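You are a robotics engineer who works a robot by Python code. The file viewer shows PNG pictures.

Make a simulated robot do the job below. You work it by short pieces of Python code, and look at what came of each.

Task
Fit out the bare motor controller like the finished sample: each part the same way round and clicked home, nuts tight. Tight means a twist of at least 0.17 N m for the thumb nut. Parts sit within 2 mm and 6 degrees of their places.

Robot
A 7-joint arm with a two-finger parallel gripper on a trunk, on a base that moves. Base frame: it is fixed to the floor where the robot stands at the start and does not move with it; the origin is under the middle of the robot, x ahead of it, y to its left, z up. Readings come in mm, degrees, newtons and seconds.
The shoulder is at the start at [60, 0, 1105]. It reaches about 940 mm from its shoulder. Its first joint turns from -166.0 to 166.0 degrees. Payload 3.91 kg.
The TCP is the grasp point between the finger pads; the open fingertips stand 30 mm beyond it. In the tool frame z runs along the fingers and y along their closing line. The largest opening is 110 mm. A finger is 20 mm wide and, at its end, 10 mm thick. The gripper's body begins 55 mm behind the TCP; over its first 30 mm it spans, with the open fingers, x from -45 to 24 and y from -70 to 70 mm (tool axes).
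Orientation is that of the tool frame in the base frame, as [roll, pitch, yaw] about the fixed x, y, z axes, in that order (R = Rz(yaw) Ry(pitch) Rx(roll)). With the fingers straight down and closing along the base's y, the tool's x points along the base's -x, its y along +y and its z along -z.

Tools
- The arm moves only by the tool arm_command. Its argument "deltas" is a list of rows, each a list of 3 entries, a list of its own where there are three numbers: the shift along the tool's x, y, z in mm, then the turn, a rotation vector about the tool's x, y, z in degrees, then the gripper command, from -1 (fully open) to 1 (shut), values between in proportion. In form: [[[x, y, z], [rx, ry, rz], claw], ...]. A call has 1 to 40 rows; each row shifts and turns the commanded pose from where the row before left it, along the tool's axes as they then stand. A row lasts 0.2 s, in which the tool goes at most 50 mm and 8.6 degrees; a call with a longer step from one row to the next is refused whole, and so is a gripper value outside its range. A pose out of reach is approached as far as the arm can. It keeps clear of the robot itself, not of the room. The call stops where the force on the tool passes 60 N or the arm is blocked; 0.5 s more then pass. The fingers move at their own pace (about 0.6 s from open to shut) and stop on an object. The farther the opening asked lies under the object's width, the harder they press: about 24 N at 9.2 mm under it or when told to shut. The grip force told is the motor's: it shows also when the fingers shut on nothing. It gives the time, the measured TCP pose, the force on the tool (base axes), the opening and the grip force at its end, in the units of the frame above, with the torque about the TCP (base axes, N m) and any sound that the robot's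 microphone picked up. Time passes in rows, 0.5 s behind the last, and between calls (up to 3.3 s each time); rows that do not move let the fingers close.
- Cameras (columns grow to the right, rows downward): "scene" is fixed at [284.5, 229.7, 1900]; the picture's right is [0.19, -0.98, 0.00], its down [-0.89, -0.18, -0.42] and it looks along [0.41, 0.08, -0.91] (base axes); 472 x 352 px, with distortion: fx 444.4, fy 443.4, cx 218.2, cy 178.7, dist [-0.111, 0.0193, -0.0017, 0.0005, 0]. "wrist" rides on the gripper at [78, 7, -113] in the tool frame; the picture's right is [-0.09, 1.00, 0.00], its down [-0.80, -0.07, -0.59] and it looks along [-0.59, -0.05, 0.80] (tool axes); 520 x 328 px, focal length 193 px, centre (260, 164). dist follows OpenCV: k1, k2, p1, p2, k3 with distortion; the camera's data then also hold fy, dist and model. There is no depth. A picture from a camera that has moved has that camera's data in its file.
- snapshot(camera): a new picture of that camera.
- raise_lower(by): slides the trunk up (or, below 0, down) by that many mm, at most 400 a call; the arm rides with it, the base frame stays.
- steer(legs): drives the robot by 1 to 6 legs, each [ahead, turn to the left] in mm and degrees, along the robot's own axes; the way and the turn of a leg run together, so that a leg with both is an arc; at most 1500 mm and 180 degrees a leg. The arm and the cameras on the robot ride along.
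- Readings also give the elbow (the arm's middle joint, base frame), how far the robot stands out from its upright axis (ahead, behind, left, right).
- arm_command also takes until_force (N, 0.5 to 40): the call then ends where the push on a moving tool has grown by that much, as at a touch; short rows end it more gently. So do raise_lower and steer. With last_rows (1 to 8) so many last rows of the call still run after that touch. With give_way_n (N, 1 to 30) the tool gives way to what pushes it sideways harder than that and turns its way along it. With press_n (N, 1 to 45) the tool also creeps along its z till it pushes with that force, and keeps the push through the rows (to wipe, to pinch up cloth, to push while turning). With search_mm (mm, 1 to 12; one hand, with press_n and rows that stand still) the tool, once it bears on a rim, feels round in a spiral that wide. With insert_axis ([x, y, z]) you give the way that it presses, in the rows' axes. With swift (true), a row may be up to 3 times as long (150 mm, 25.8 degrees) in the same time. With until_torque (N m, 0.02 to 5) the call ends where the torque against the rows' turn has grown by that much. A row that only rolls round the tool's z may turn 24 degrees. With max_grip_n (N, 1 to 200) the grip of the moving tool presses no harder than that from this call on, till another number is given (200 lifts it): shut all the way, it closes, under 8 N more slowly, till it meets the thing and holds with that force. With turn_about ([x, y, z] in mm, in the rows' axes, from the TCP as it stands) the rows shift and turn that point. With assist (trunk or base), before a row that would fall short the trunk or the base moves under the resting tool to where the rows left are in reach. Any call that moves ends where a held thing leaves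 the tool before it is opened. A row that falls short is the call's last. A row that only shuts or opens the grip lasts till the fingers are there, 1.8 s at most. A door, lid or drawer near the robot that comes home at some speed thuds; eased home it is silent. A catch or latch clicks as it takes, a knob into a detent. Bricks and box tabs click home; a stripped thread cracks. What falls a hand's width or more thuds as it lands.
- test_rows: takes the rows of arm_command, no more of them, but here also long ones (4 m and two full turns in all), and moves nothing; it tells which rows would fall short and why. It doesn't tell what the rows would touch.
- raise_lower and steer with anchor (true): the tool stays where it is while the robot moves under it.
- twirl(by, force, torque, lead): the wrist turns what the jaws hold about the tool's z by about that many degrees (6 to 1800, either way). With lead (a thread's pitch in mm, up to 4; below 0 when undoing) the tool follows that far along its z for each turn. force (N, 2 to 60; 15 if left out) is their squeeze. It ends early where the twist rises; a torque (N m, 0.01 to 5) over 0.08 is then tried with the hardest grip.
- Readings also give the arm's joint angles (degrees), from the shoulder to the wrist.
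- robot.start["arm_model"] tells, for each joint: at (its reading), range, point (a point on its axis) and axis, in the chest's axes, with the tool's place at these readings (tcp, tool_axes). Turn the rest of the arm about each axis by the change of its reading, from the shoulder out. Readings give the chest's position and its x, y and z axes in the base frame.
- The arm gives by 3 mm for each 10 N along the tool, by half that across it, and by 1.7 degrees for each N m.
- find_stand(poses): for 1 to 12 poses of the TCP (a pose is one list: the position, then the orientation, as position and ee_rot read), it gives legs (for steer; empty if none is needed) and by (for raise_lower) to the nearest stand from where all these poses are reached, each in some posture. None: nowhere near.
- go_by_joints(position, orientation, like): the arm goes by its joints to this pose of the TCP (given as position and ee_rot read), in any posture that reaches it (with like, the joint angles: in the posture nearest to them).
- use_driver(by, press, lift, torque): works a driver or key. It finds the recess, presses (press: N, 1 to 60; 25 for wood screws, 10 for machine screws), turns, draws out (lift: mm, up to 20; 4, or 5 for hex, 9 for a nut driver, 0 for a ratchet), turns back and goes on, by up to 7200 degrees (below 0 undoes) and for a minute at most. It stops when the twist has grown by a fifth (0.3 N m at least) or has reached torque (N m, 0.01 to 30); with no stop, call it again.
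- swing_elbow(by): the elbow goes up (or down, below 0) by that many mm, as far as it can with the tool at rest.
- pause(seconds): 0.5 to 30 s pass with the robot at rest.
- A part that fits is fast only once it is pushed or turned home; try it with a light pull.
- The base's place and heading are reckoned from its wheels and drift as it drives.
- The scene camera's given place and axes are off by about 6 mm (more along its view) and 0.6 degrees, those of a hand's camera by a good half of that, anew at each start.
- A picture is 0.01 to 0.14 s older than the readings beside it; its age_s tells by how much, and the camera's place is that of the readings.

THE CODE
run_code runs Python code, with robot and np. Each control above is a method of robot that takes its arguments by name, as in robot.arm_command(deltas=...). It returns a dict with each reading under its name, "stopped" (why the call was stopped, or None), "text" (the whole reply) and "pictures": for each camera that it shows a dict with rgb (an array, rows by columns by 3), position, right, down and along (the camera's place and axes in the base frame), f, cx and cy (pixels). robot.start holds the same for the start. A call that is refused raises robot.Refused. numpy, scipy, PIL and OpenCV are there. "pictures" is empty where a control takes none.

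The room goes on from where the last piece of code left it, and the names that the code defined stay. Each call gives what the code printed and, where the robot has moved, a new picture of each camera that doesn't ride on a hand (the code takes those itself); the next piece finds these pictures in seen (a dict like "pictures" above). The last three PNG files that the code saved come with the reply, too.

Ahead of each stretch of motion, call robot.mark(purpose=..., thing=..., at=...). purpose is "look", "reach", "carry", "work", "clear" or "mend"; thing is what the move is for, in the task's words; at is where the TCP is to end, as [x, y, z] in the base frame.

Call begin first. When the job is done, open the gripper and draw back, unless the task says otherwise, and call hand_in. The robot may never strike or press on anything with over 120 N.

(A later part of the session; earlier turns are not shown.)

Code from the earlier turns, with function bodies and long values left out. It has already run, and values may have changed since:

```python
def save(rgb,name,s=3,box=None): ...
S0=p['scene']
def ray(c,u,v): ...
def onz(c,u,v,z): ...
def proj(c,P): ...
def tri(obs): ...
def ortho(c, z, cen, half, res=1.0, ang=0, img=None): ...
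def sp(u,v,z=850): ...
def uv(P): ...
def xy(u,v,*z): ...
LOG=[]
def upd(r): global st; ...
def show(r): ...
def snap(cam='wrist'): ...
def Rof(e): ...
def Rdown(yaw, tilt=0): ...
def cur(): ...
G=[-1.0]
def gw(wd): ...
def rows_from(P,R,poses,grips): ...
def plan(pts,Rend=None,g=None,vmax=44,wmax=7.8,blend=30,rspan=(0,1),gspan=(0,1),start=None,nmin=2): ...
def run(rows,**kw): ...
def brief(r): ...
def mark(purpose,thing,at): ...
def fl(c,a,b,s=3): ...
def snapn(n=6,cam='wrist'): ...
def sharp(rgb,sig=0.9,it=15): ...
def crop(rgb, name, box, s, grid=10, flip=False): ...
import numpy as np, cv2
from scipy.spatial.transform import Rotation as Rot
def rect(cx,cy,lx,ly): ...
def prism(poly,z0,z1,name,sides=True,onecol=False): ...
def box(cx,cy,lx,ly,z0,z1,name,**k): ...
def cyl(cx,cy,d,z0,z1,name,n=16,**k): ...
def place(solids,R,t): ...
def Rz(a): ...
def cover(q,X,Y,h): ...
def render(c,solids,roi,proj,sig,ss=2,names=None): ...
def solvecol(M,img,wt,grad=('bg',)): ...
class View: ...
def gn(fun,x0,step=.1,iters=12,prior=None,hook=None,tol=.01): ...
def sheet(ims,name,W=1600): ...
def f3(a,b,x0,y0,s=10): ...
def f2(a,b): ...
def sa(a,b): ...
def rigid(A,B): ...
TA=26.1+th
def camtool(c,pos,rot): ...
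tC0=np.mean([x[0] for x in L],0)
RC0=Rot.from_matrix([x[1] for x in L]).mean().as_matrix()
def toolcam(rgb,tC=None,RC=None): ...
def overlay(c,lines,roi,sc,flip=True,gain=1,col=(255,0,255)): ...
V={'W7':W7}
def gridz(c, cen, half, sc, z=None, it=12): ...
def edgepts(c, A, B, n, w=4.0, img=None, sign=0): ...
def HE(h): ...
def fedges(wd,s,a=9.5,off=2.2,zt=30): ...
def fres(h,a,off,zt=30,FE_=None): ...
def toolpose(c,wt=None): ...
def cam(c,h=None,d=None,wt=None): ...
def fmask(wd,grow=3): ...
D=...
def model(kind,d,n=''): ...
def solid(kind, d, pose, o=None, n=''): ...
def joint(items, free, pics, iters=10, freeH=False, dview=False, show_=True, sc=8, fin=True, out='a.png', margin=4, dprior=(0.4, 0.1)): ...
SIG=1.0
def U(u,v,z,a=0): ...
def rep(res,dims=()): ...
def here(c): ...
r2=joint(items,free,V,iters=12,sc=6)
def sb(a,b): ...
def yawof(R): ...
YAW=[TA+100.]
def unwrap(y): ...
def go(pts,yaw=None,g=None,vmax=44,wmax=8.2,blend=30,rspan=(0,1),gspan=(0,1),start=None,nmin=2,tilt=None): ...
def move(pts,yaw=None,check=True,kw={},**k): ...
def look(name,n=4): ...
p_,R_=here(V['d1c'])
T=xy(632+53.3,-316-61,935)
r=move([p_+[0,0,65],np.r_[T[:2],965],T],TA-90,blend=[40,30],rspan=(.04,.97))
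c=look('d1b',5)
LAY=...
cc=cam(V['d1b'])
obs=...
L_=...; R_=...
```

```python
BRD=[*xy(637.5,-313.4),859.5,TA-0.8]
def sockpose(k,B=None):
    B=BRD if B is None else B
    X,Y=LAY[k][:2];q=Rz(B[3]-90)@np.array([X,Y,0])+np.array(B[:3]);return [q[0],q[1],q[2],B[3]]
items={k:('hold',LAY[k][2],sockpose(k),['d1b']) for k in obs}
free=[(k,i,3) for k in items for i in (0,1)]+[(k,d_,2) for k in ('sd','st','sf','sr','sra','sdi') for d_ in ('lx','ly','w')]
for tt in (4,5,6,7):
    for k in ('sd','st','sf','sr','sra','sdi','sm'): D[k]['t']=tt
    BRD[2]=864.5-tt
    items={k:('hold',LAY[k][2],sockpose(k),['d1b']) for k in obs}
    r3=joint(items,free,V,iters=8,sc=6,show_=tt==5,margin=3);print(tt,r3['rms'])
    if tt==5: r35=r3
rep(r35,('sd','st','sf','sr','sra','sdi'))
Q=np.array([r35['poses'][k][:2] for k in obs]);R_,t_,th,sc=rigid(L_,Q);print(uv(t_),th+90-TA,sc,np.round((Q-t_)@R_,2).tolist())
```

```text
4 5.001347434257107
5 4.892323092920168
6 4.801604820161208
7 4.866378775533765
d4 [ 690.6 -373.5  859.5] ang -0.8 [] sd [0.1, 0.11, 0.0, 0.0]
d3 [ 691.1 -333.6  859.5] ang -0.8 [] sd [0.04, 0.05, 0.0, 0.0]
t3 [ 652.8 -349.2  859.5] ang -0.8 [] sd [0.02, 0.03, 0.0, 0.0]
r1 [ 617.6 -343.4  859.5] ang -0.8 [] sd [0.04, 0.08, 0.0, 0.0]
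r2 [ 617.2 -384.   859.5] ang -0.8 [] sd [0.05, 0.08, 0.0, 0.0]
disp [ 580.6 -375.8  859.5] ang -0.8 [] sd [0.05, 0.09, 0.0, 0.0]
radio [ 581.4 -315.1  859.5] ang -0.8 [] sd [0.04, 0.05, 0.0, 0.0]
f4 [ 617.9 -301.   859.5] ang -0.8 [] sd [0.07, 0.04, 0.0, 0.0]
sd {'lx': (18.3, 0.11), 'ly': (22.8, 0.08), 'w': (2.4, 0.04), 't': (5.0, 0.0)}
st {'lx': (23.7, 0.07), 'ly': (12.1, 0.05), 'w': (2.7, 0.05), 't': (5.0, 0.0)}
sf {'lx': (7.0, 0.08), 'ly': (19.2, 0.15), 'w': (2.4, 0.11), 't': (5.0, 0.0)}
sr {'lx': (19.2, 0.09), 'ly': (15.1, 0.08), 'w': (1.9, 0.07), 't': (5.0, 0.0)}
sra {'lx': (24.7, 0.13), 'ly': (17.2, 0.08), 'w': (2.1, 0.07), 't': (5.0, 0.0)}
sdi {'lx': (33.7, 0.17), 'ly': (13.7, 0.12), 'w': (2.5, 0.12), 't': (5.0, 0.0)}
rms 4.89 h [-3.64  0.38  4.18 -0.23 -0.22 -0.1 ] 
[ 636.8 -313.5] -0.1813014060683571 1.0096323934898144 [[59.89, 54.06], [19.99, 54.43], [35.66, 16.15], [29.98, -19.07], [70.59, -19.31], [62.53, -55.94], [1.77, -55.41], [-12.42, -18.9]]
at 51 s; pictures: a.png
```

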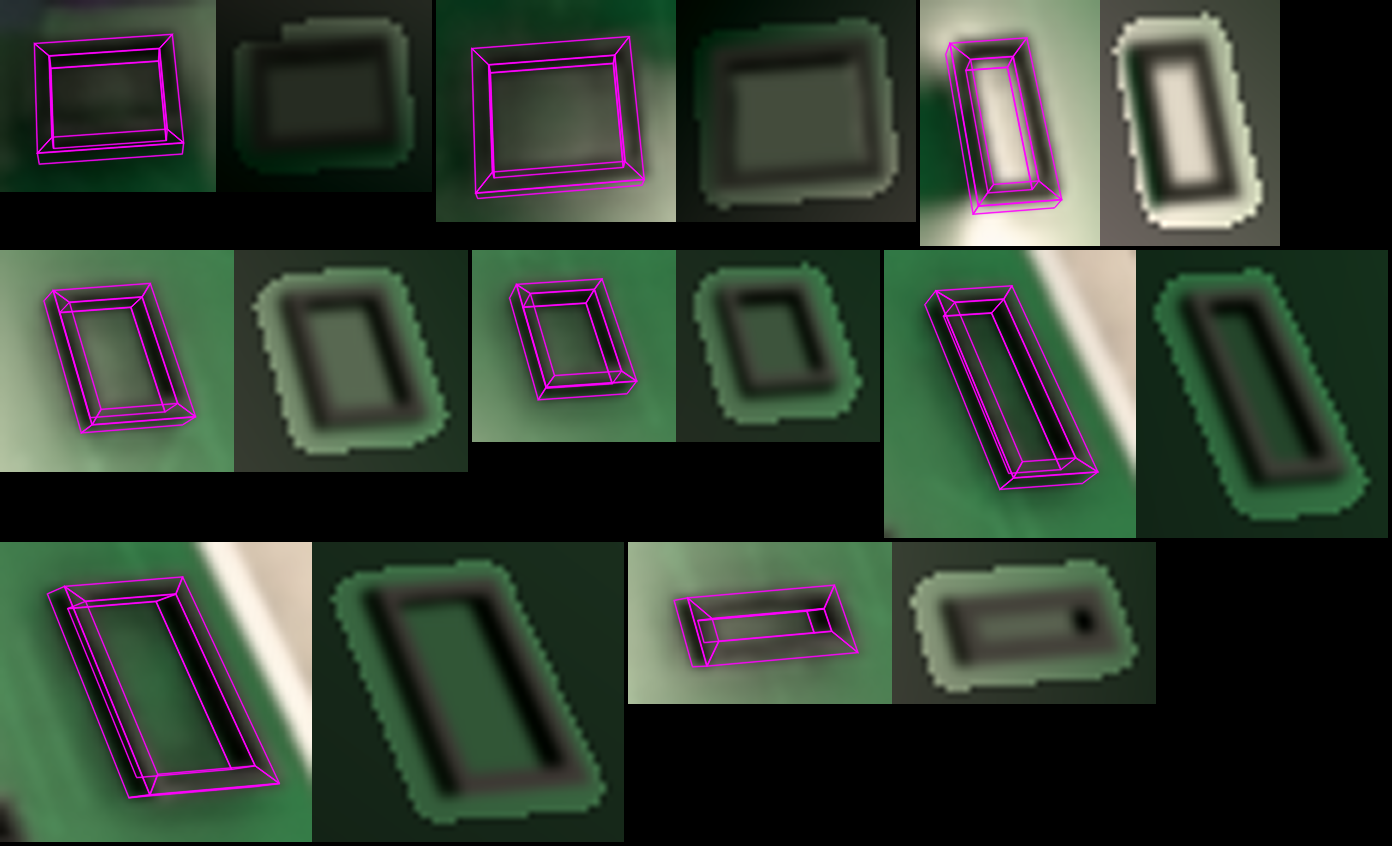

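```python
def handpic(c):
    R=Rdown(0).as_matrix();M=R@RC0
    return dict(rgb=c['rgb'],position=R@tC0,right=M[:,0],down=M[:,1],along=M[:,2],f=c['f'],cx=260.,cy=164.,tcp=np.zeros(3),rot=np.array([180,0,180.]),w=c['w']+2)
def inhand(names,kind,pose,idx=(0,1,3),sc=10,out='b.png',dk=None,prior=3):
    pics={n:handpic(V[n]) for n in names}
    r_=joint(dict(p=(kind,dk or kind,list(pose),list(names))),[('p',i,prior) for i in idx],pics,sc=sc,out=out,margin=3)
    print('in hand',names,np.round(r_['poses']['p'],2),[float(r_['sd'][('p',i)]) for i in idx],round(r_['rms'],1)); return r_['poses']['p']
def tohand(pose,c):
    p_,R_=here(c);y=yawof(R_);q=Rdown(0).apply(R_.inv().apply(np.array(pose[:3])-p_));return [*q,(pose[3]-y+180)%360-180]
ph0=tohand([*xy(799.3,64.9),861.0,TA+190.5],V['d1c']);print(np.round(ph0,2))
ph1=inhand(['d1c'],'drv',ph0,out='a.png');ph2=inhand(['d1b'],'drv',ph0)
for k in ('t1','t2','t3','t4'): LAY[k]=(LAY[k][0],16,'st')
for k in ('sd','st','sf','sr','sra','sdi'): D[k]={a:float(b) for a,b in r35['dims'][k].items()};D[k]['t']=6;D[k]['w']=2.2
D['sm'].update(t=6,w=2.2)
def fitboard(names,keys,B0,idx=(0,1,2,3),sc=5,out='c.png',freed=()):
    VW={};cs={n:cam(V[n]) for n in names}
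    for n in names:
        m=fmask(V[n]['w'],2)*V[n].get('mask',1)
        for k in keys:
            S=solid('hold',D[LAY[k][2]],sockpose(k,B0));q=proj(cs[n],sockpose(k,B0)[:3])[0]
            if not(5<q[0]<515 and 5<q[1]<200): continue
            vw=View(cs[n],S,proj,margin=3,sig=SIG,mask=m)
            if vw.ok and vw.w0.sum()>120: VW[n,k]=vw
    def mk(x):
        B=list(B0)
        for i,v in zip(idx,x): B[i]=v
        return B
    last=[None]
    def fun(x):
        B=mk(x);return np.concatenate([vw.res(solid('hold',D[LAY[k][2]],sockpose(k,B))) for (n,k),vw in VW.items()])
    x,sd,rms=gn(fun,[B0[i] for i in idx],[.1 if i<3 else .1 for i in idx],8,[5]*len(idx),lambda:[vw.reweight() for vw in VW.values()])
    B=mk(x);fun(x)
    if out: sheet([vw.pic(solid('hold',D[LAY[k][2]],sockpose(k,B)),sc) for (n,k),vw in VW.items()],out)
    print('board',names,uv(B[:3]),np.round(np.array(uv(np.array(B[:3])*10))/10,2),'ang',round(B[3]-TA,2),'sd',np.round(sd,2),'rms',round(rms,1),[k for n,k in VW]);return B
BRD=[*xy(637.2,-313.2),860,TA-.3]
B1=fitboard(['d1b'],list(obs),BRD)
```

```text
[  0.5    0.41 -30.39  90.66]
in hand ['d1c'] [  0.21  -0.24 -30.39  91.67] [0.1, 0.09, 0.66] 6.3
in hand ['d1b'] [ -0.11  -0.21 -30.39  93.08] [0.08, 0.08, 0.45] 5.8
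board ['d1b'] [ 637.2 -313.1  860.6] [ 637.18 -313.09  860.56] ang -0.19 sd [0.02 0.03 0.06 0.02] rms 5.2 ['d4', 'd3', 't3', 'r1', 'r2', 'disp', 'radio', 'f4']
at 51 s; pictures: a.png, b.png, c.png
```

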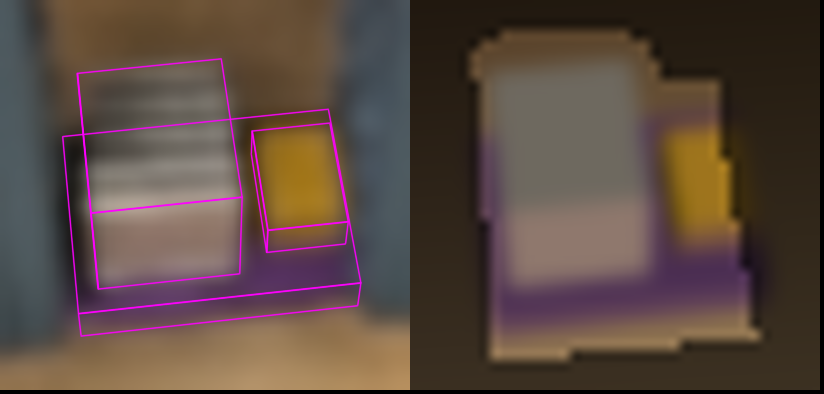

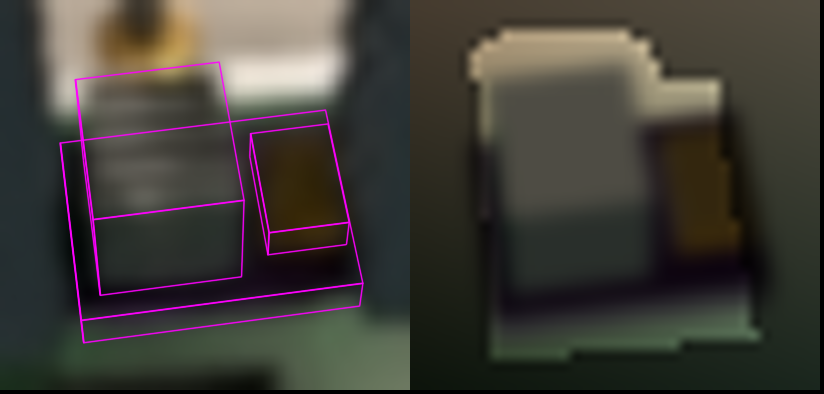

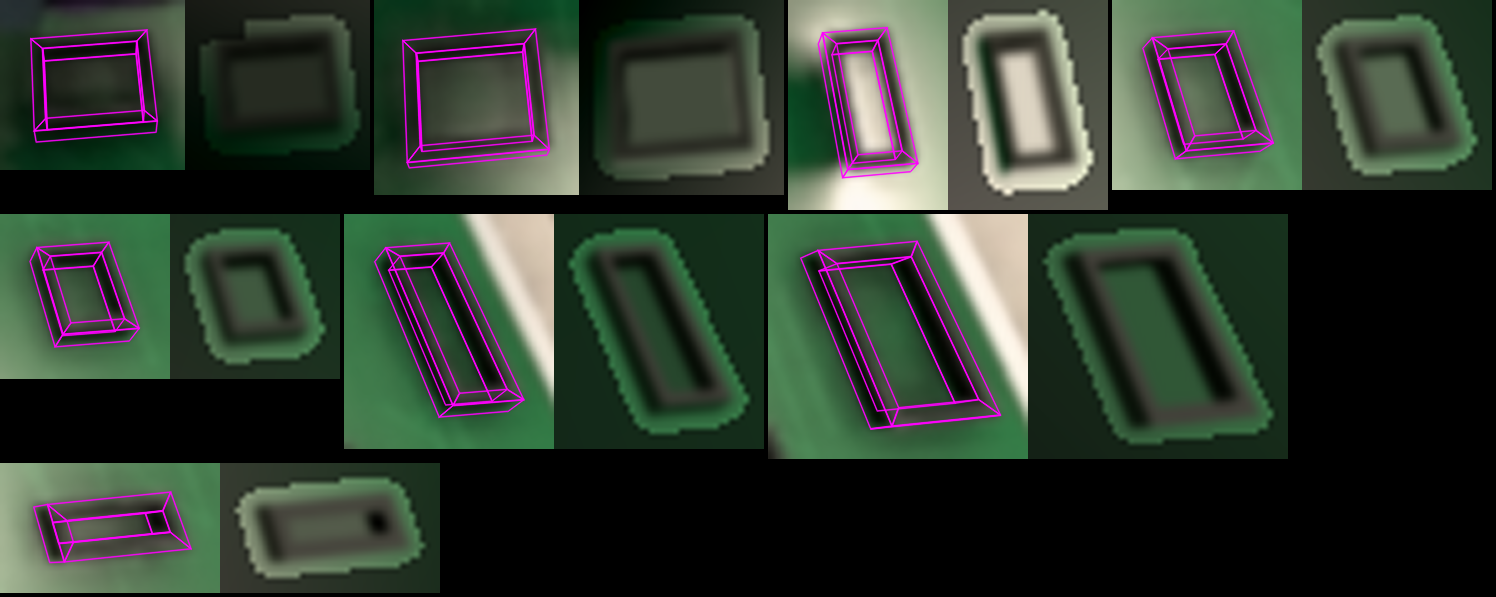

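```python
BRD=list(B1)
def target(k,ph,zb,B=None,near=None):
    # tool position and yaw that put the held part (pose ph in the hand) over socket k with its underside at zb
    s=sockpose(k,B);yaw=s[3]-ph[3];near=YAW[0] if near is None else near;yaw+=360*np.round((near-yaw)/360)
    return np.array([s[0],s[1],zb])-Rz(yaw)@np.array(ph[:3]),yaw
ph=[0.2,0,-30.4,90]
T,yw=target('d4',ph,866.6+9.5);print(uv(T),yw-TA)
r=move([T],yw,vmax=15,start=here(V['d1b']))
c=look('d1l',5)
B2=fitboard(['d1l'],['d3','t3','r1','r2','disp','radio','t4'],BRD)
save(sharp(c['rgb'],it=6)[::-1,::-1],'w.png',6,(170,130,420,300))
```

```text
[ 691.  -373.1  906.5] -90.18600513711957
t 51.8 p [783.8, -37.8, 907.3] rot [180.0, -0.3, 115.4] F [-0.4, 0.8, 0.5] M [-0.01, 0.03, 0.0] w 22.0 gf 23.4 | stop: None | snd: None
d1l tool [ 690.2 -375.   906.8] yaw -90.25 lean [-0.13  0.32] read-cam [-0.7  2.4  0.5]
board ['d1l'] [ 636.6 -315.2  860.6] [ 636.58 -315.22  860.64] ang -0.2 sd [0.03 0.03 0.05 0.02] rms 5.4 ['d3', 't3', 'r1', 'r2', 'disp', 'radio', 't4']
at 52 s; pictures: scene, c.png, w.png
```

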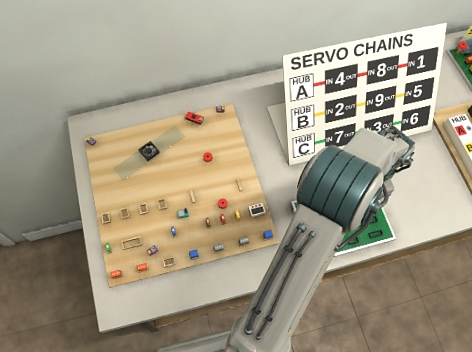

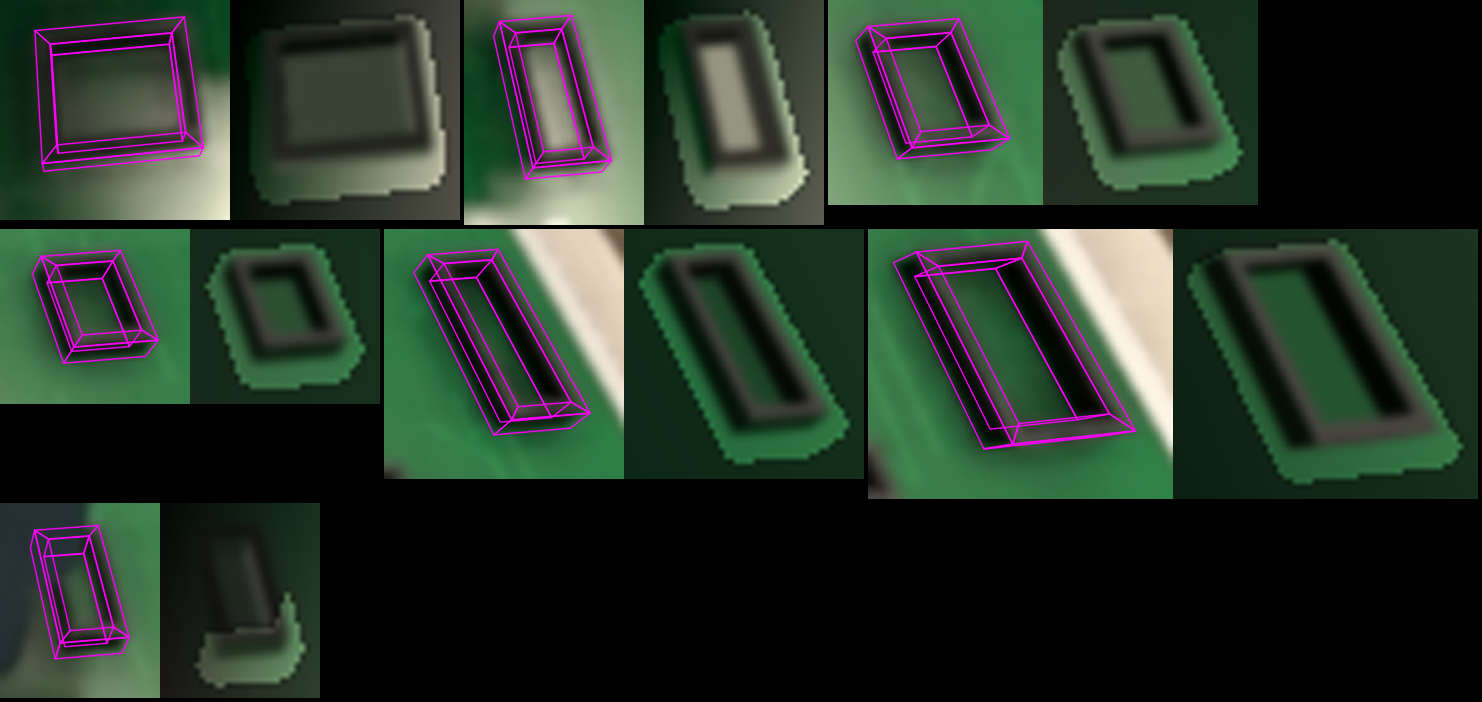

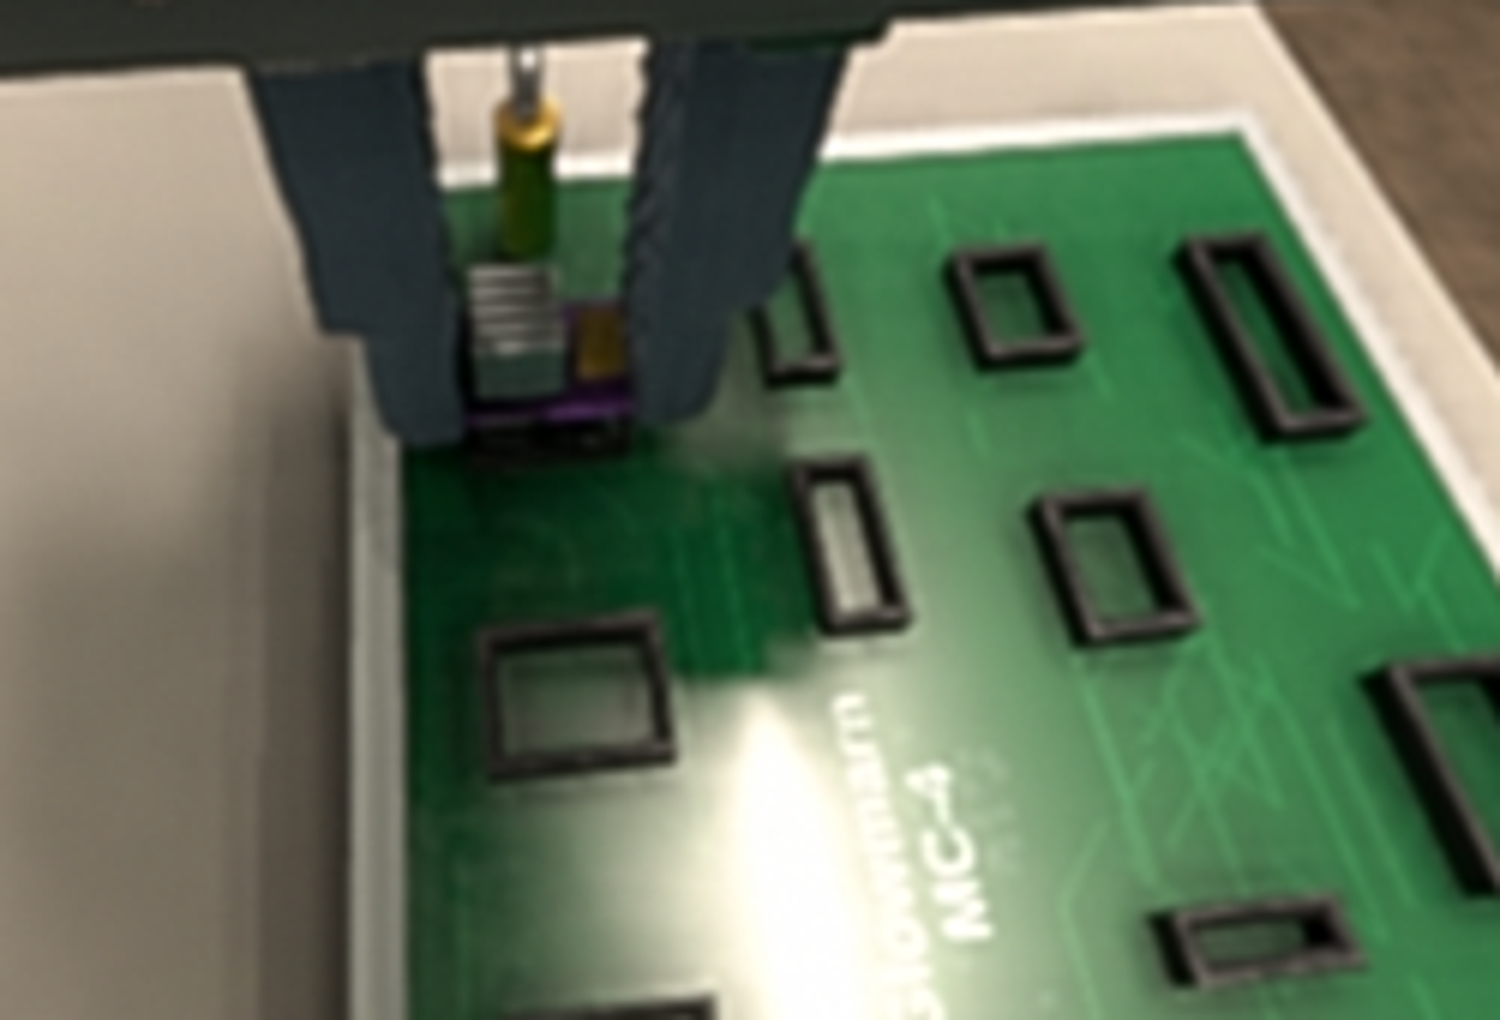

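```python
T,yw=target('d4',ph,866.6+9.5,B2); p_,R_=here(V['d1l']); d=R_.inv().apply(T-p_); print(np.round(d,2))
mark('work','driver module',np.r_[T[:2],897])
rows=[[[float(d[0]),float(d[1]),1.0],[0,0,0],1]]+[[[0,0,1.5],[0,0,0],1]]*7
r=run(rows,until_force=6); show(r)
c=look('d1i',3)
B3=fitboard(['d1i'],['d3','t3','r1','r2','disp','radio'],BRD,out=None)
print('height over board',here(c)[0][2]-B3[2])
save(sharp(c['rgb'],it=6)[::-1,::-1],'w.png',10,(200,150,320,230))
```

```text
[-0.22  0.17  0.25]
clock: 53.6
position: [783.7, -40.8, 903.2]
ee_rot: [-180.0, -0.4, 115.3]
force: [-1.3, 0.6, 0.1]
moment: [0.03, 0.06, 0.01]
gripper_width: 22.0
finger_force: 24.4
joint angles: [41.4, 46.8, -13.2, 92.1, 14.4, 43.2, 28.8]
elbow: [564.0, 107.7, 1339.9]
joints allow a turn about the tool's z of: [170.0, -250.0]
trunk travel left (down, up): [-551.0, 59.0]
robot x, y, heading: [219.6, 173.0, 25.2]
stands out: [473.0, 250.0, 258.0, 493.0]
chest position: [221.9, 173.9, 1106.6]
chest axes: [[0.9037, 0.4283, 0.0], [-0.4283, 0.9037, 0.0001], [0.0, -0.0001, 1.0]]
stopped in row 6: the force on the tool changed by as much as was asked; the commanded pose now lies on the row's line, as far along as the tool got
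d1i tool [ 689.7 -375.   902.8] yaw -90.27 lean [-0.28  0.36] read-cam [-0.4 -0.3  0.4]
board ['d1i'] [ 636.2 -314.8  861.3] [ 636.16 -314.81  861.34] ang -0.16 sd [0.03 0.03 0.05 0.02] rms 5.4 ['d3', 't3', 'r1', 'r2', 'disp', 'radio']
height over board 41.484196263547915
at 54 s; pictures: scene, w.png
```

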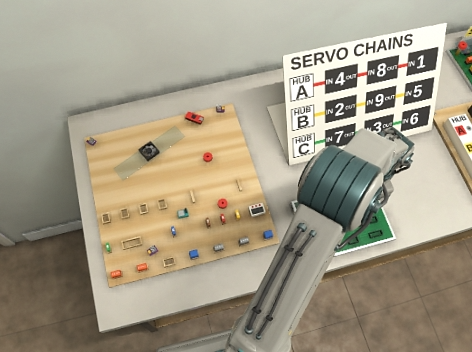

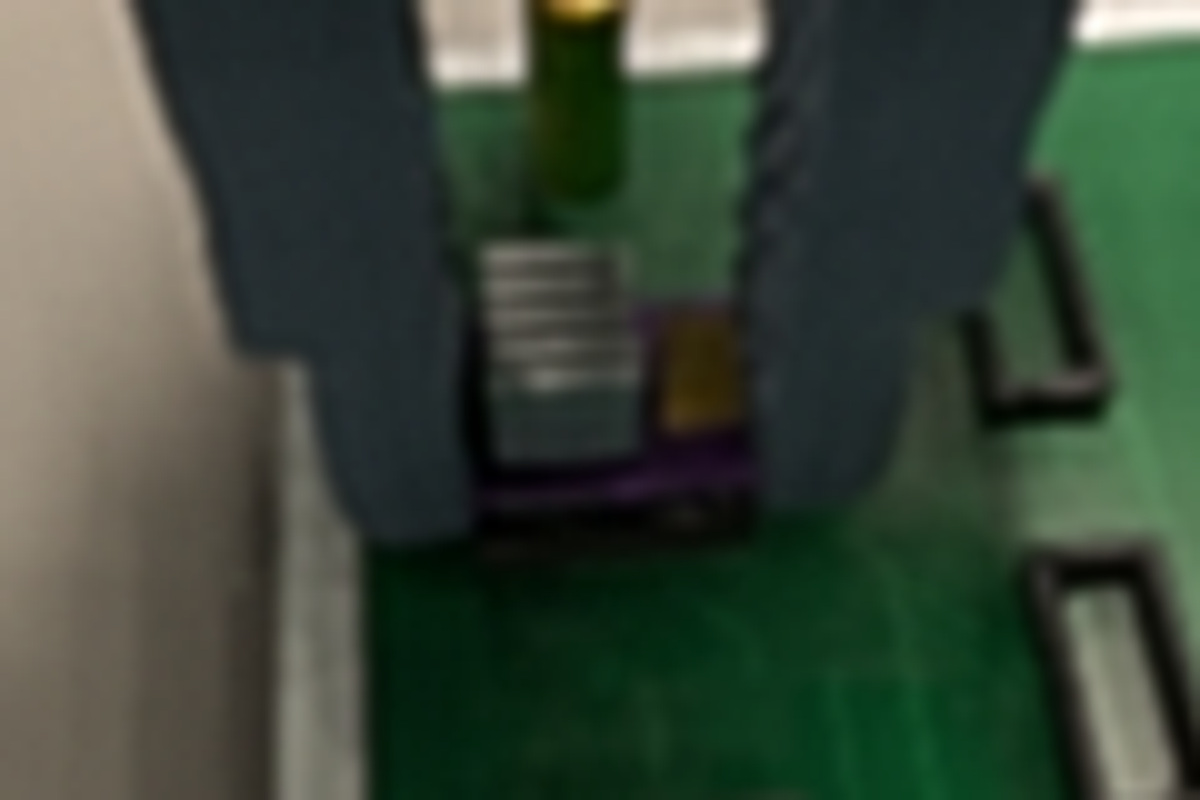

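```python
r=run([[[0,0,0],[0,0,0],1]]*5,press_n=20,search_mm=3); show(r)
c=look('d1j',3)
B4=fitboard(['d1j'],['d3','t3','r1','r2','disp','radio'],BRD,out=None)
def inboard(c,B): 
    p_,R_=here(c); return np.round(Rz(B[3]-90).T@(p_-np.array(B[:3])),2)
print('tool in board frame',inboard(V['d1l'],B2),inboard(V['d1i'],B3),inboard(c,B4))
save(sharp(c['rgb'],it=6)[::-1,::-1],'w.png',10,(200,150,320,230))
```

```text
clock: 70.3
position: [779.6, -41.0, 900.7]
ee_rot: [178.0, 0.8, 114.5]
force: [3.3, -0.8, 8.3]
mean force: [-1.28, 0.14, 7.25]
moment: [0.03, -0.11, -0.04]
gripper_width: 22.0
finger_force: 23.7
joint angles: [42.3, 45.8, -12.7, 94.6, 16.0, 39.5, 27.5]
elbow: [558.3, 104.4, 1344.8]
joints allow a turn about the tool's z of: [180.0, -250.0]
the tool went since the first touch: [-4.2, -2.3, -0.3]
trunk travel left (down, up): [-551.0, 59.0]
robot x, y, heading: [219.8, 173.1, 25.2]
stands out: [466.0, 250.0, 258.0, 488.0]
chest position: [221.8, 174.2, 1106.8]
chest axes: [[0.9036, 0.4284, 0.0002], [-0.4284, 0.9036, -0.0002], [-0.0003, 0.0001, 1.0]]
d1j tool [ 685.7 -375.   900.2] yaw -91.01 lean [2.11 0.12] read-cam [-0.8  1.2  0.5]
board ['d1j'] [ 636.8 -313.4  862.4] [ 636.75 -313.4   862.43] ang 0.2 sd [0.05 0.06 0.09 0.04] rms 6.1 ['d3', 't3', 'r1', 'r2', 'disp', 'radio']
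tool in board frame [59.58 53.83 46.11] [60.06 53.74 41.48] [61.77 48.74 37.8 ]
at 70 s; pictures: scene, w.png
```

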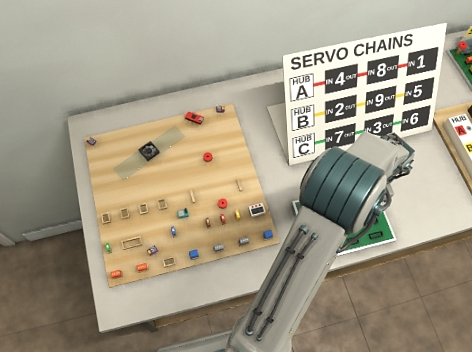

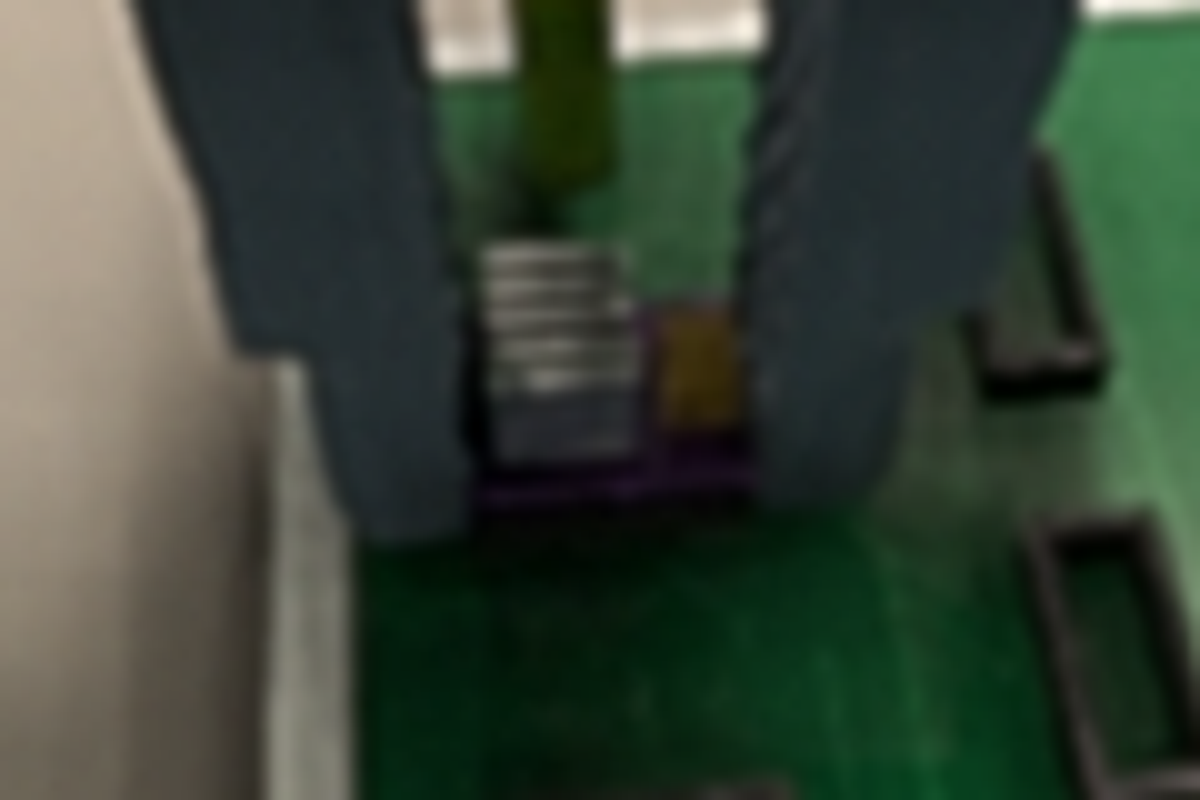

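```python
def boardlines(B,keys=None):
    L=[]
    for k in keys or LAY:
        s=sockpose(k,B);d=D[LAY[k][2]]
        L.append(np.c_[rect(0,0,d['lx'],d['ly']),np.full(4,6.)]@Rz(s[3]-90).T+np.array(s[:3]))
    return L
sheet([overlay(cam(V['d1i']),boardlines(B3),(90,0,300,200),4,gain=1.4),overlay(cam(V['d1j']),boardlines(B3),(90,0,300,200),4,gain=1.4)],'a.png',1700)
Sn=snap('scene')
sheet([overlay(S0,[],(280,170,410,270),6,flip=False),overlay(Sn,[],(280,170,410,270),6,flip=False)],'b.png')
print(LOG[-1]['text'][-300:], LOG[-1].keys())
```

```text
since the first touch: [-4.2, -2.3, -0.3]
trunk travel left (down, up): [-551.0, 59.0]
robot x, y, heading: [219.8, 173.1, 25.2]
stands out: [466.0, 250.0, 258.0, 488.0]
chest position: [221.8, 174.2, 1106.8]
chest axes: [[0.9036, 0.4284, 0.0002], [-0.4284, 0.9036, -0.0002], [-0.0003, 0.0001, 1.0]] dict_keys(['stopped', 'text', 'clock', 'position', 'ee_rot', 'force', 'mean force', 'moment', 'gripper_width', 'finger_force', 'joint angles', 'elbow', "joints allow a turn about the tool's z of", 'the tool went since the first touch', 'trunk travel left (down, up)', 'robot x, y, heading', 'stands out', 'chest position', 'chest axes'])
at 70 s; pictures: a.png, b.png
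```

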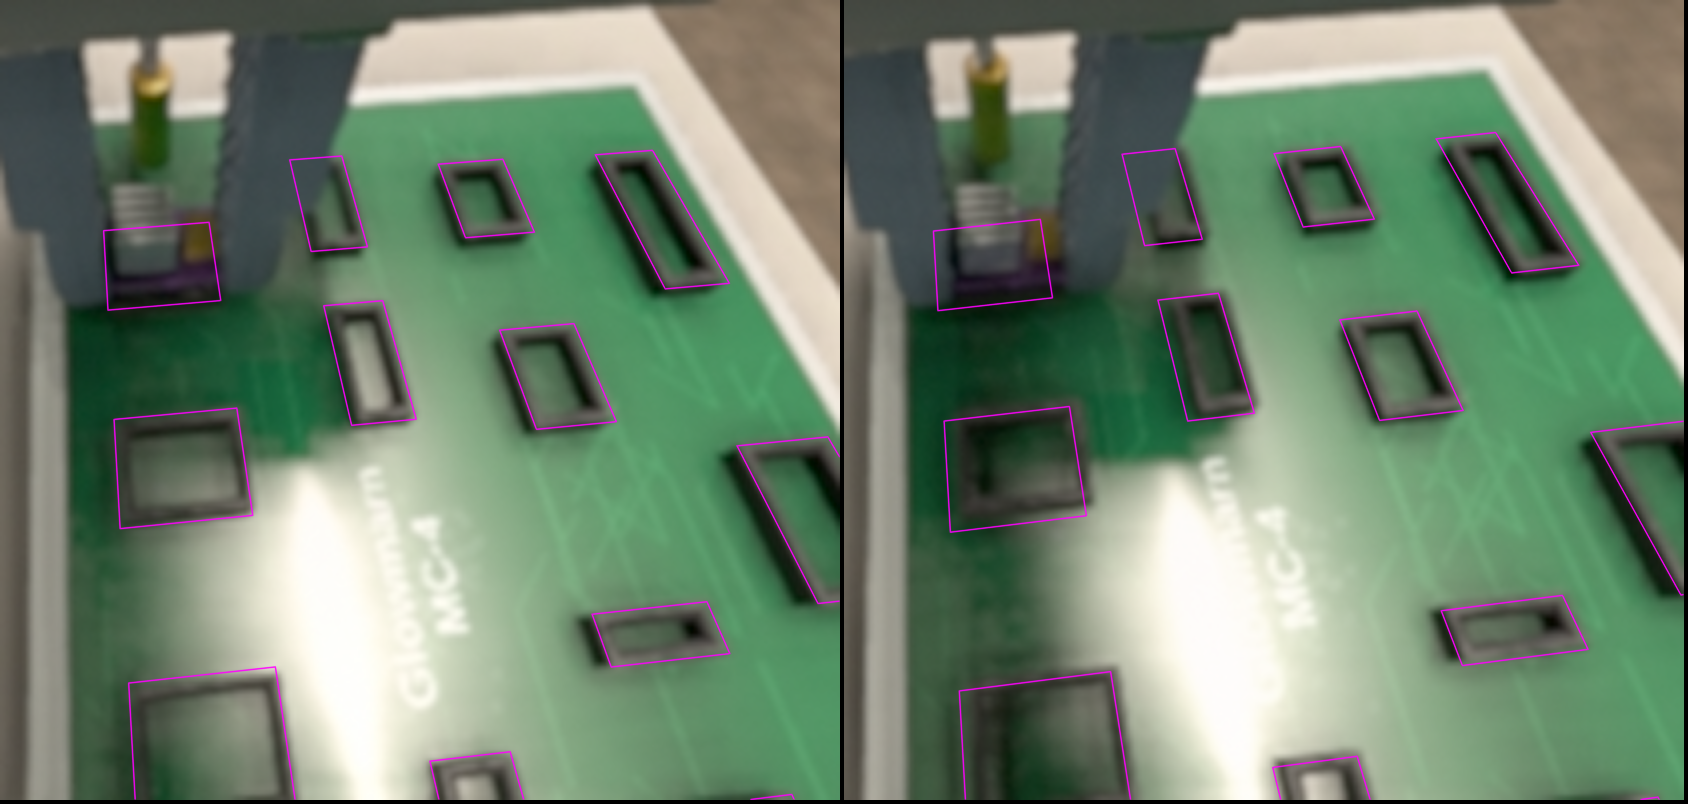

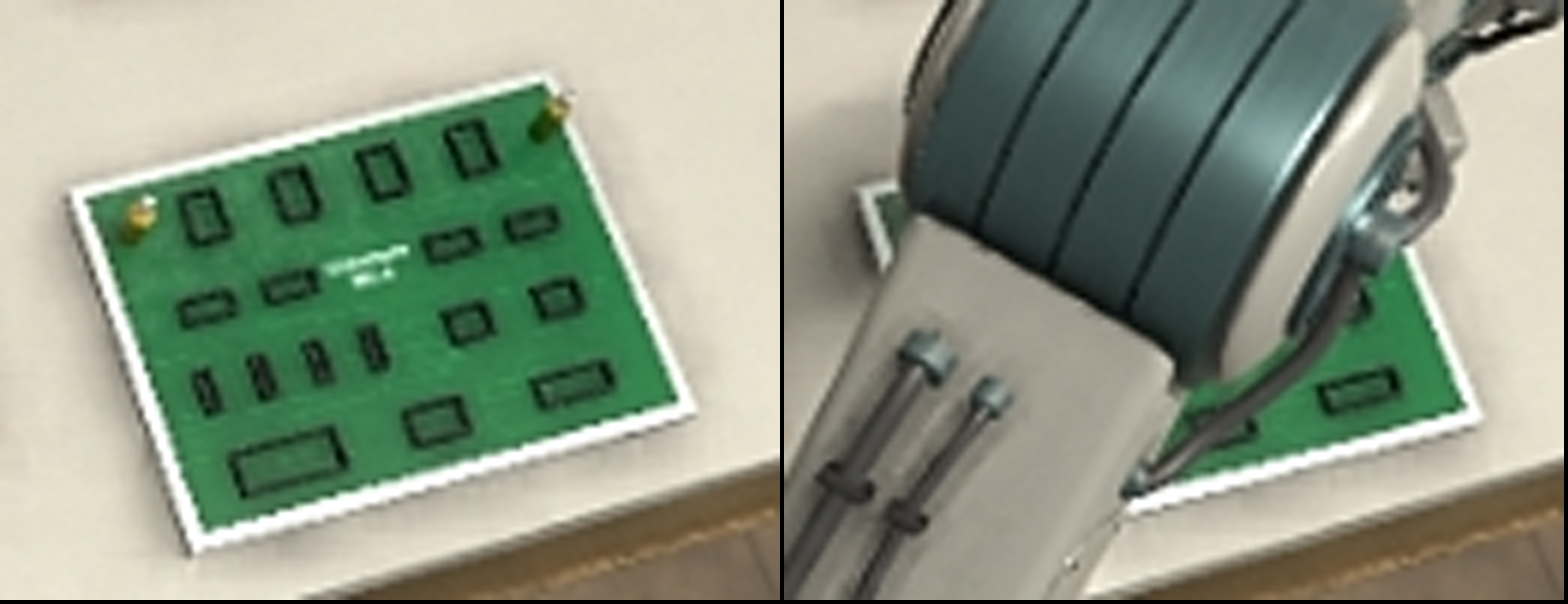

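```python
def BR(B): 
    R=Rz(B[3]-90)
    return R@Rot.from_euler('xy',B[4:6],degrees=True).as_matrix() if len(B)>4 else R
def sockpose(k,B=None):
    B=BRD if B is None else B
    X,Y=LAY[k][:2];q=BR(B)@np.array([X,Y,0])+np.array(B[:3]);return [q[0],q[1],q[2]]+list(B[3:])
def inboard(c,B,ph=None):
    p_,R_=here(c)
    if ph is not None: p_=p_+(R_*Rdown(0).inv()).apply(ph[:3])
    Rb=Rot.from_matrix(BR(B)); Rr=Rb.inv()*R_
    return np.round(Rb.inv().apply(p_-np.array(B[:3])),2),'yaw',round(yawof(Rr)-90,2),'lean',np.round(np.degrees(Rr.apply([0,0,1])[:2]),2)
K1=['d3','t3','r1','r2','disp','radio','f4','d2']
def fit6(n,keys,B0,out=None,rep_=2):
    B=list(B0[:4])+[0,0]
    for i in range(rep_): B=fitboard([n],keys,B,idx=(0,1,2,3,4,5),out=out if i==rep_-1 else None) if i==rep_-1 else quiet(lambda:fitboard([n],keys,B,idx=(0,1,2,3),out=None))
    return B
import io,contextlib
def quiet(f):
    with contextlib.redirect_stdout(io.StringIO()): return f()
BB={}
for n,B0 in [('d1b',B1),('d1l',B2),('d1i',B3),('d1j',[*xy(635,-314),861,TA-1.5])]:
    BB[n]=fit6(n,K1,B0,out='a.png'); print('   tilt',np.round(BB[n][4:],2),'part in board',inboard(V[n],BB[n],ph))
```

```text
board ['d1b'] [ 637.3 -312.9  860.9] [ 637.33 -312.91  860.93] ang 0.08 sd [0.02 0.02 0.08 0.02 0.07 0.07] rms 5.4 ['d3', 't3', 'r1', 'r2', 'disp', 'radio', 'f4', 'd2']
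   tilt [ 0.23 -0.79] part in board (array([64.68, 49.67, 41.43]), 'yaw', np.float64(-89.9), 'lean', array([-0.5 , -0.43]))
board ['d1l'] [ 636.5 -315.   860.4] [ 636.53 -315.01  860.39] ang 0.18 sd [0.02 0.02 0.06 0.02 0.05 0.05] rms 5.9 ['d3', 't3', 'r1', 'r2', 'disp', 'radio', 'f4', 'd2']
   tilt [-0.03 -0.82] part in board (array([60.39, 53.49, 15.13]), 'yaw', np.float64(-90.43), 'lean', array([-1.17,  0.06]))
board ['d1i'] [ 636.2 -314.5  861.4] [ 636.23 -314.55  861.45] ang 0.2 sd [0.02 0.02 0.06 0.02 0.05 0.05] rms 5.9 ['d3', 't3', 'r1', 'r2', 'disp', 'radio', 'f4', 'd2']
   tilt [ 0.1  -0.66] part in board (array([60.75, 53.26, 10.19]), 'yaw', np.float64(-90.47), 'lean', array([-1.1 , -0.19]))
board ['d1j'] [ 635.7 -315.5  862.1] [ 635.66 -315.51  862.07] ang -1.15 sd [0.02 0.03 0.07 0.02 0.06 0.05] rms 5.5 ['d3', 't3', 'r1', 'r2', 'disp', 'radio', 'f4', 'd2']
   tilt [0.8  0.02] part in board (array([59.07, 52.39,  7.07]), 'yaw', np.float64(-89.84), 'lean', array([0.77, 1.17]))
at 70 s; pictures: a.png
```

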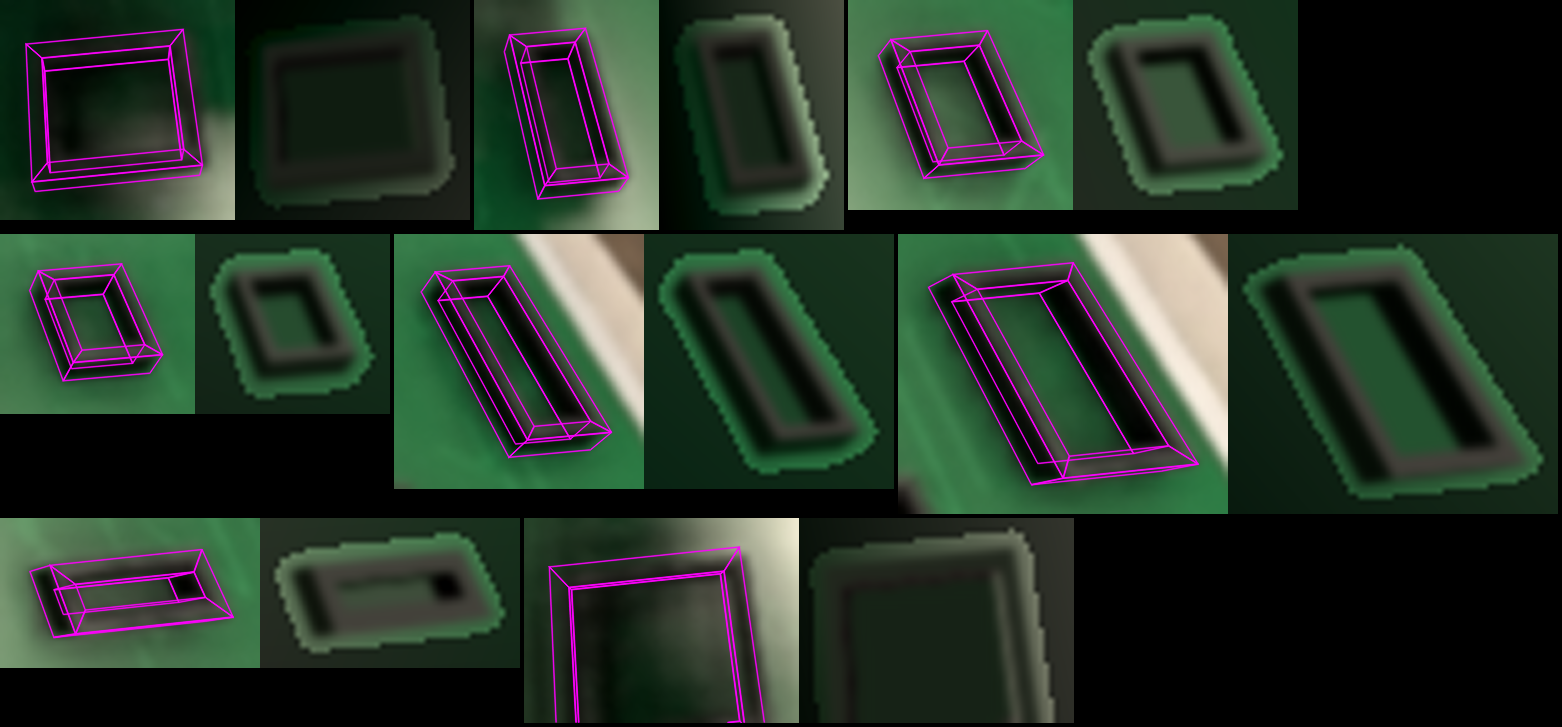

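```python
p_,R_=toolpose(V['d1j'],.5); Rv=Rdown(yawof(R_)); rv=(R_.inv()*Rv).as_rotvec(degrees=True); print(rv)
rows=[[[0,0,0],[float(x)/2 for x in rv],1]]*2+[[[0,0,0],[0,0,0],1]]*5
r=run(rows,press_n=22,turn_about=[0,0,33]); show(r)
c=look('d1k',3)
BB['d1k']=fit6('d1k',K1,BB['d1j']); print('   tilt',np.round(BB['d1k'][4:],2),'part in board',inboard(c,BB['d1k'],ph))
save(sharp(c['rgb'],it=6)[::-1,::-1],'w.png',10,(200,150,320,230))
```

```text
[1.98570264 0.7821618  0.01355528]
clock: 71.9
position: [779.7, -42.0, 901.1]
ee_rot: [179.3, 0.1, 115.5]
force: [-0.4, 0.0, 21.4]
mean force: [-0.57, -0.53, 22.3]
moment: [0.22, -0.24, -0.19]
gripper_width: 21.9
finger_force: 23.5
joint angles: [41.8, 46.7, -13.2, 92.9, 15.0, 41.8, 27.6]
elbow: [564.0, 108.6, 1339.7]
joints allow a turn about the tool's z of: [180.0, -250.0]
trunk travel left (down, up): [-551.0, 59.0]
robot x, y, heading: [219.6, 173.0, 25.2]
stands out: [468.0, 250.0, 258.0, 492.0]
chest position: [221.0, 171.8, 1106.9]
chest axes: [[0.9037, 0.4283, 0.0011], [-0.4283, 0.9037, -0.001], [-0.0014, 0.0005, 1.0]]
d1k tool [ 685.1 -374.2  900.1] yaw -89.95 lean [0.52 0.2 ] read-cam [ 0.2 -0.3  1. ]
board ['d1k'] [ 634.1 -313.9  861.4] [ 634.06 -313.88  861.39] ang -0.6 sd [0.02 0.02 0.06 0.02 0.05 0.05] rms 5.7 ['d3', 't3', 'r1', 'r2', 'disp', 'radio', 'f4', 'd2']
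   tilt [ 0.58 -0.68] part in board (array([60.12, 52.05,  7.1 ]), 'yaw', np.float64(-89.36), 'lean', array([-0.64, -0.03]))
at 72 s; pictures: scene, w.png
```

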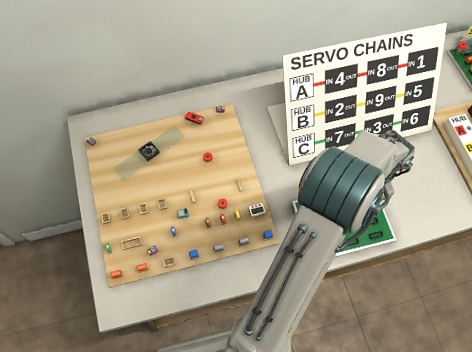

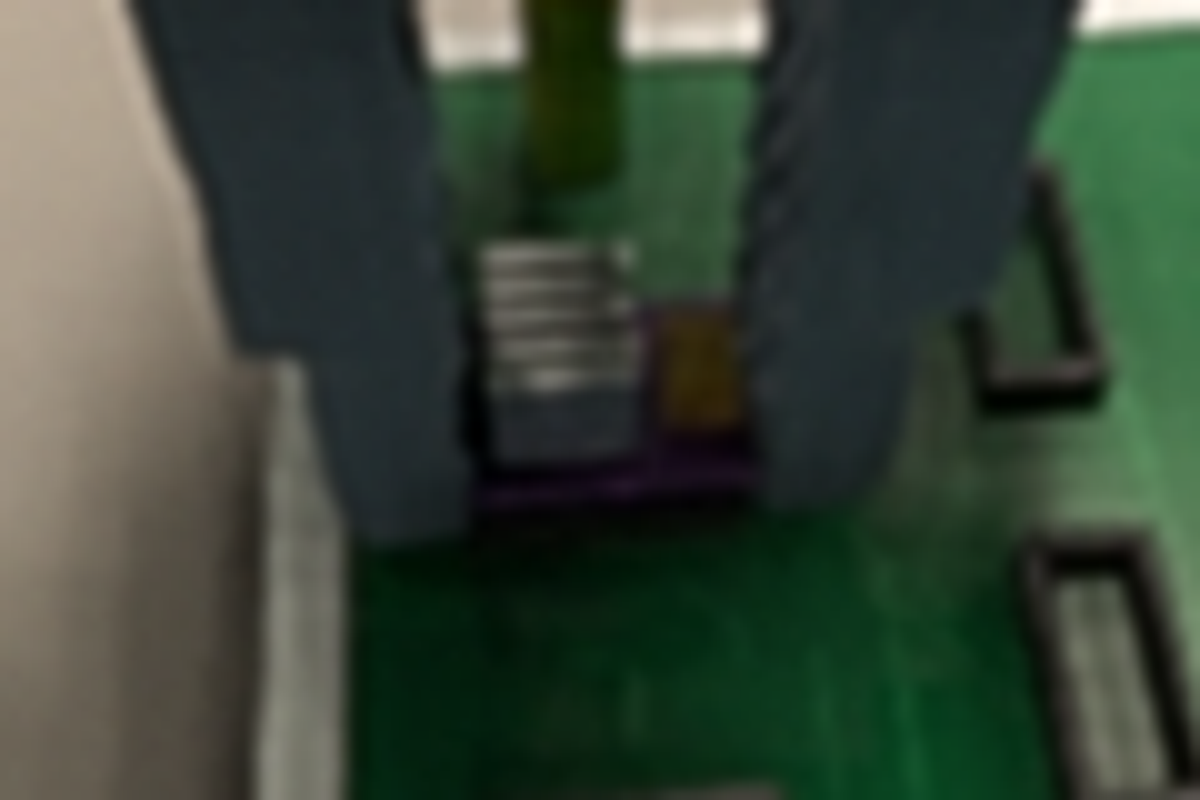

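```python
def partlines(c,kind,ph):
    p_,R_=here(c);M=(R_*Rdown(0).inv()).as_matrix()
    return [P@M.T+p_ for F in solid(kind,D[kind],ph)[:1] for n,P in F[:1]]
V['d1k']=snapn(12)
ims=[]
for n in ('d1l','d1i','d1j','d1k'):
    c=cam(V[n]);c['rgb']=sharp(V[n]['rgb'],it=8)*2.2
    ims.append(overlay(c,[],(228,108,292,146),12,gain=1.3))
sheet(ims,'a.png')
ims=[]
for n in ('d1l','d1i','d1j','d1k'):
    c=cam(V[n]);c['rgb']=sharp(V[n]['rgb'],it=8)*2.2
    s=solid('hold',D['sd'],sockpose('d4',BB[n]))
    ims.append(overlay(c,[P for nm,P in s[2] if nm in('t','os3','os1')]+partlines(V[n],'drv',ph),(228,108,292,146),12,gain=1.3))
sheet(ims,'b.png')
```

```text
at 72 s; pictures: a.png, b.png
```

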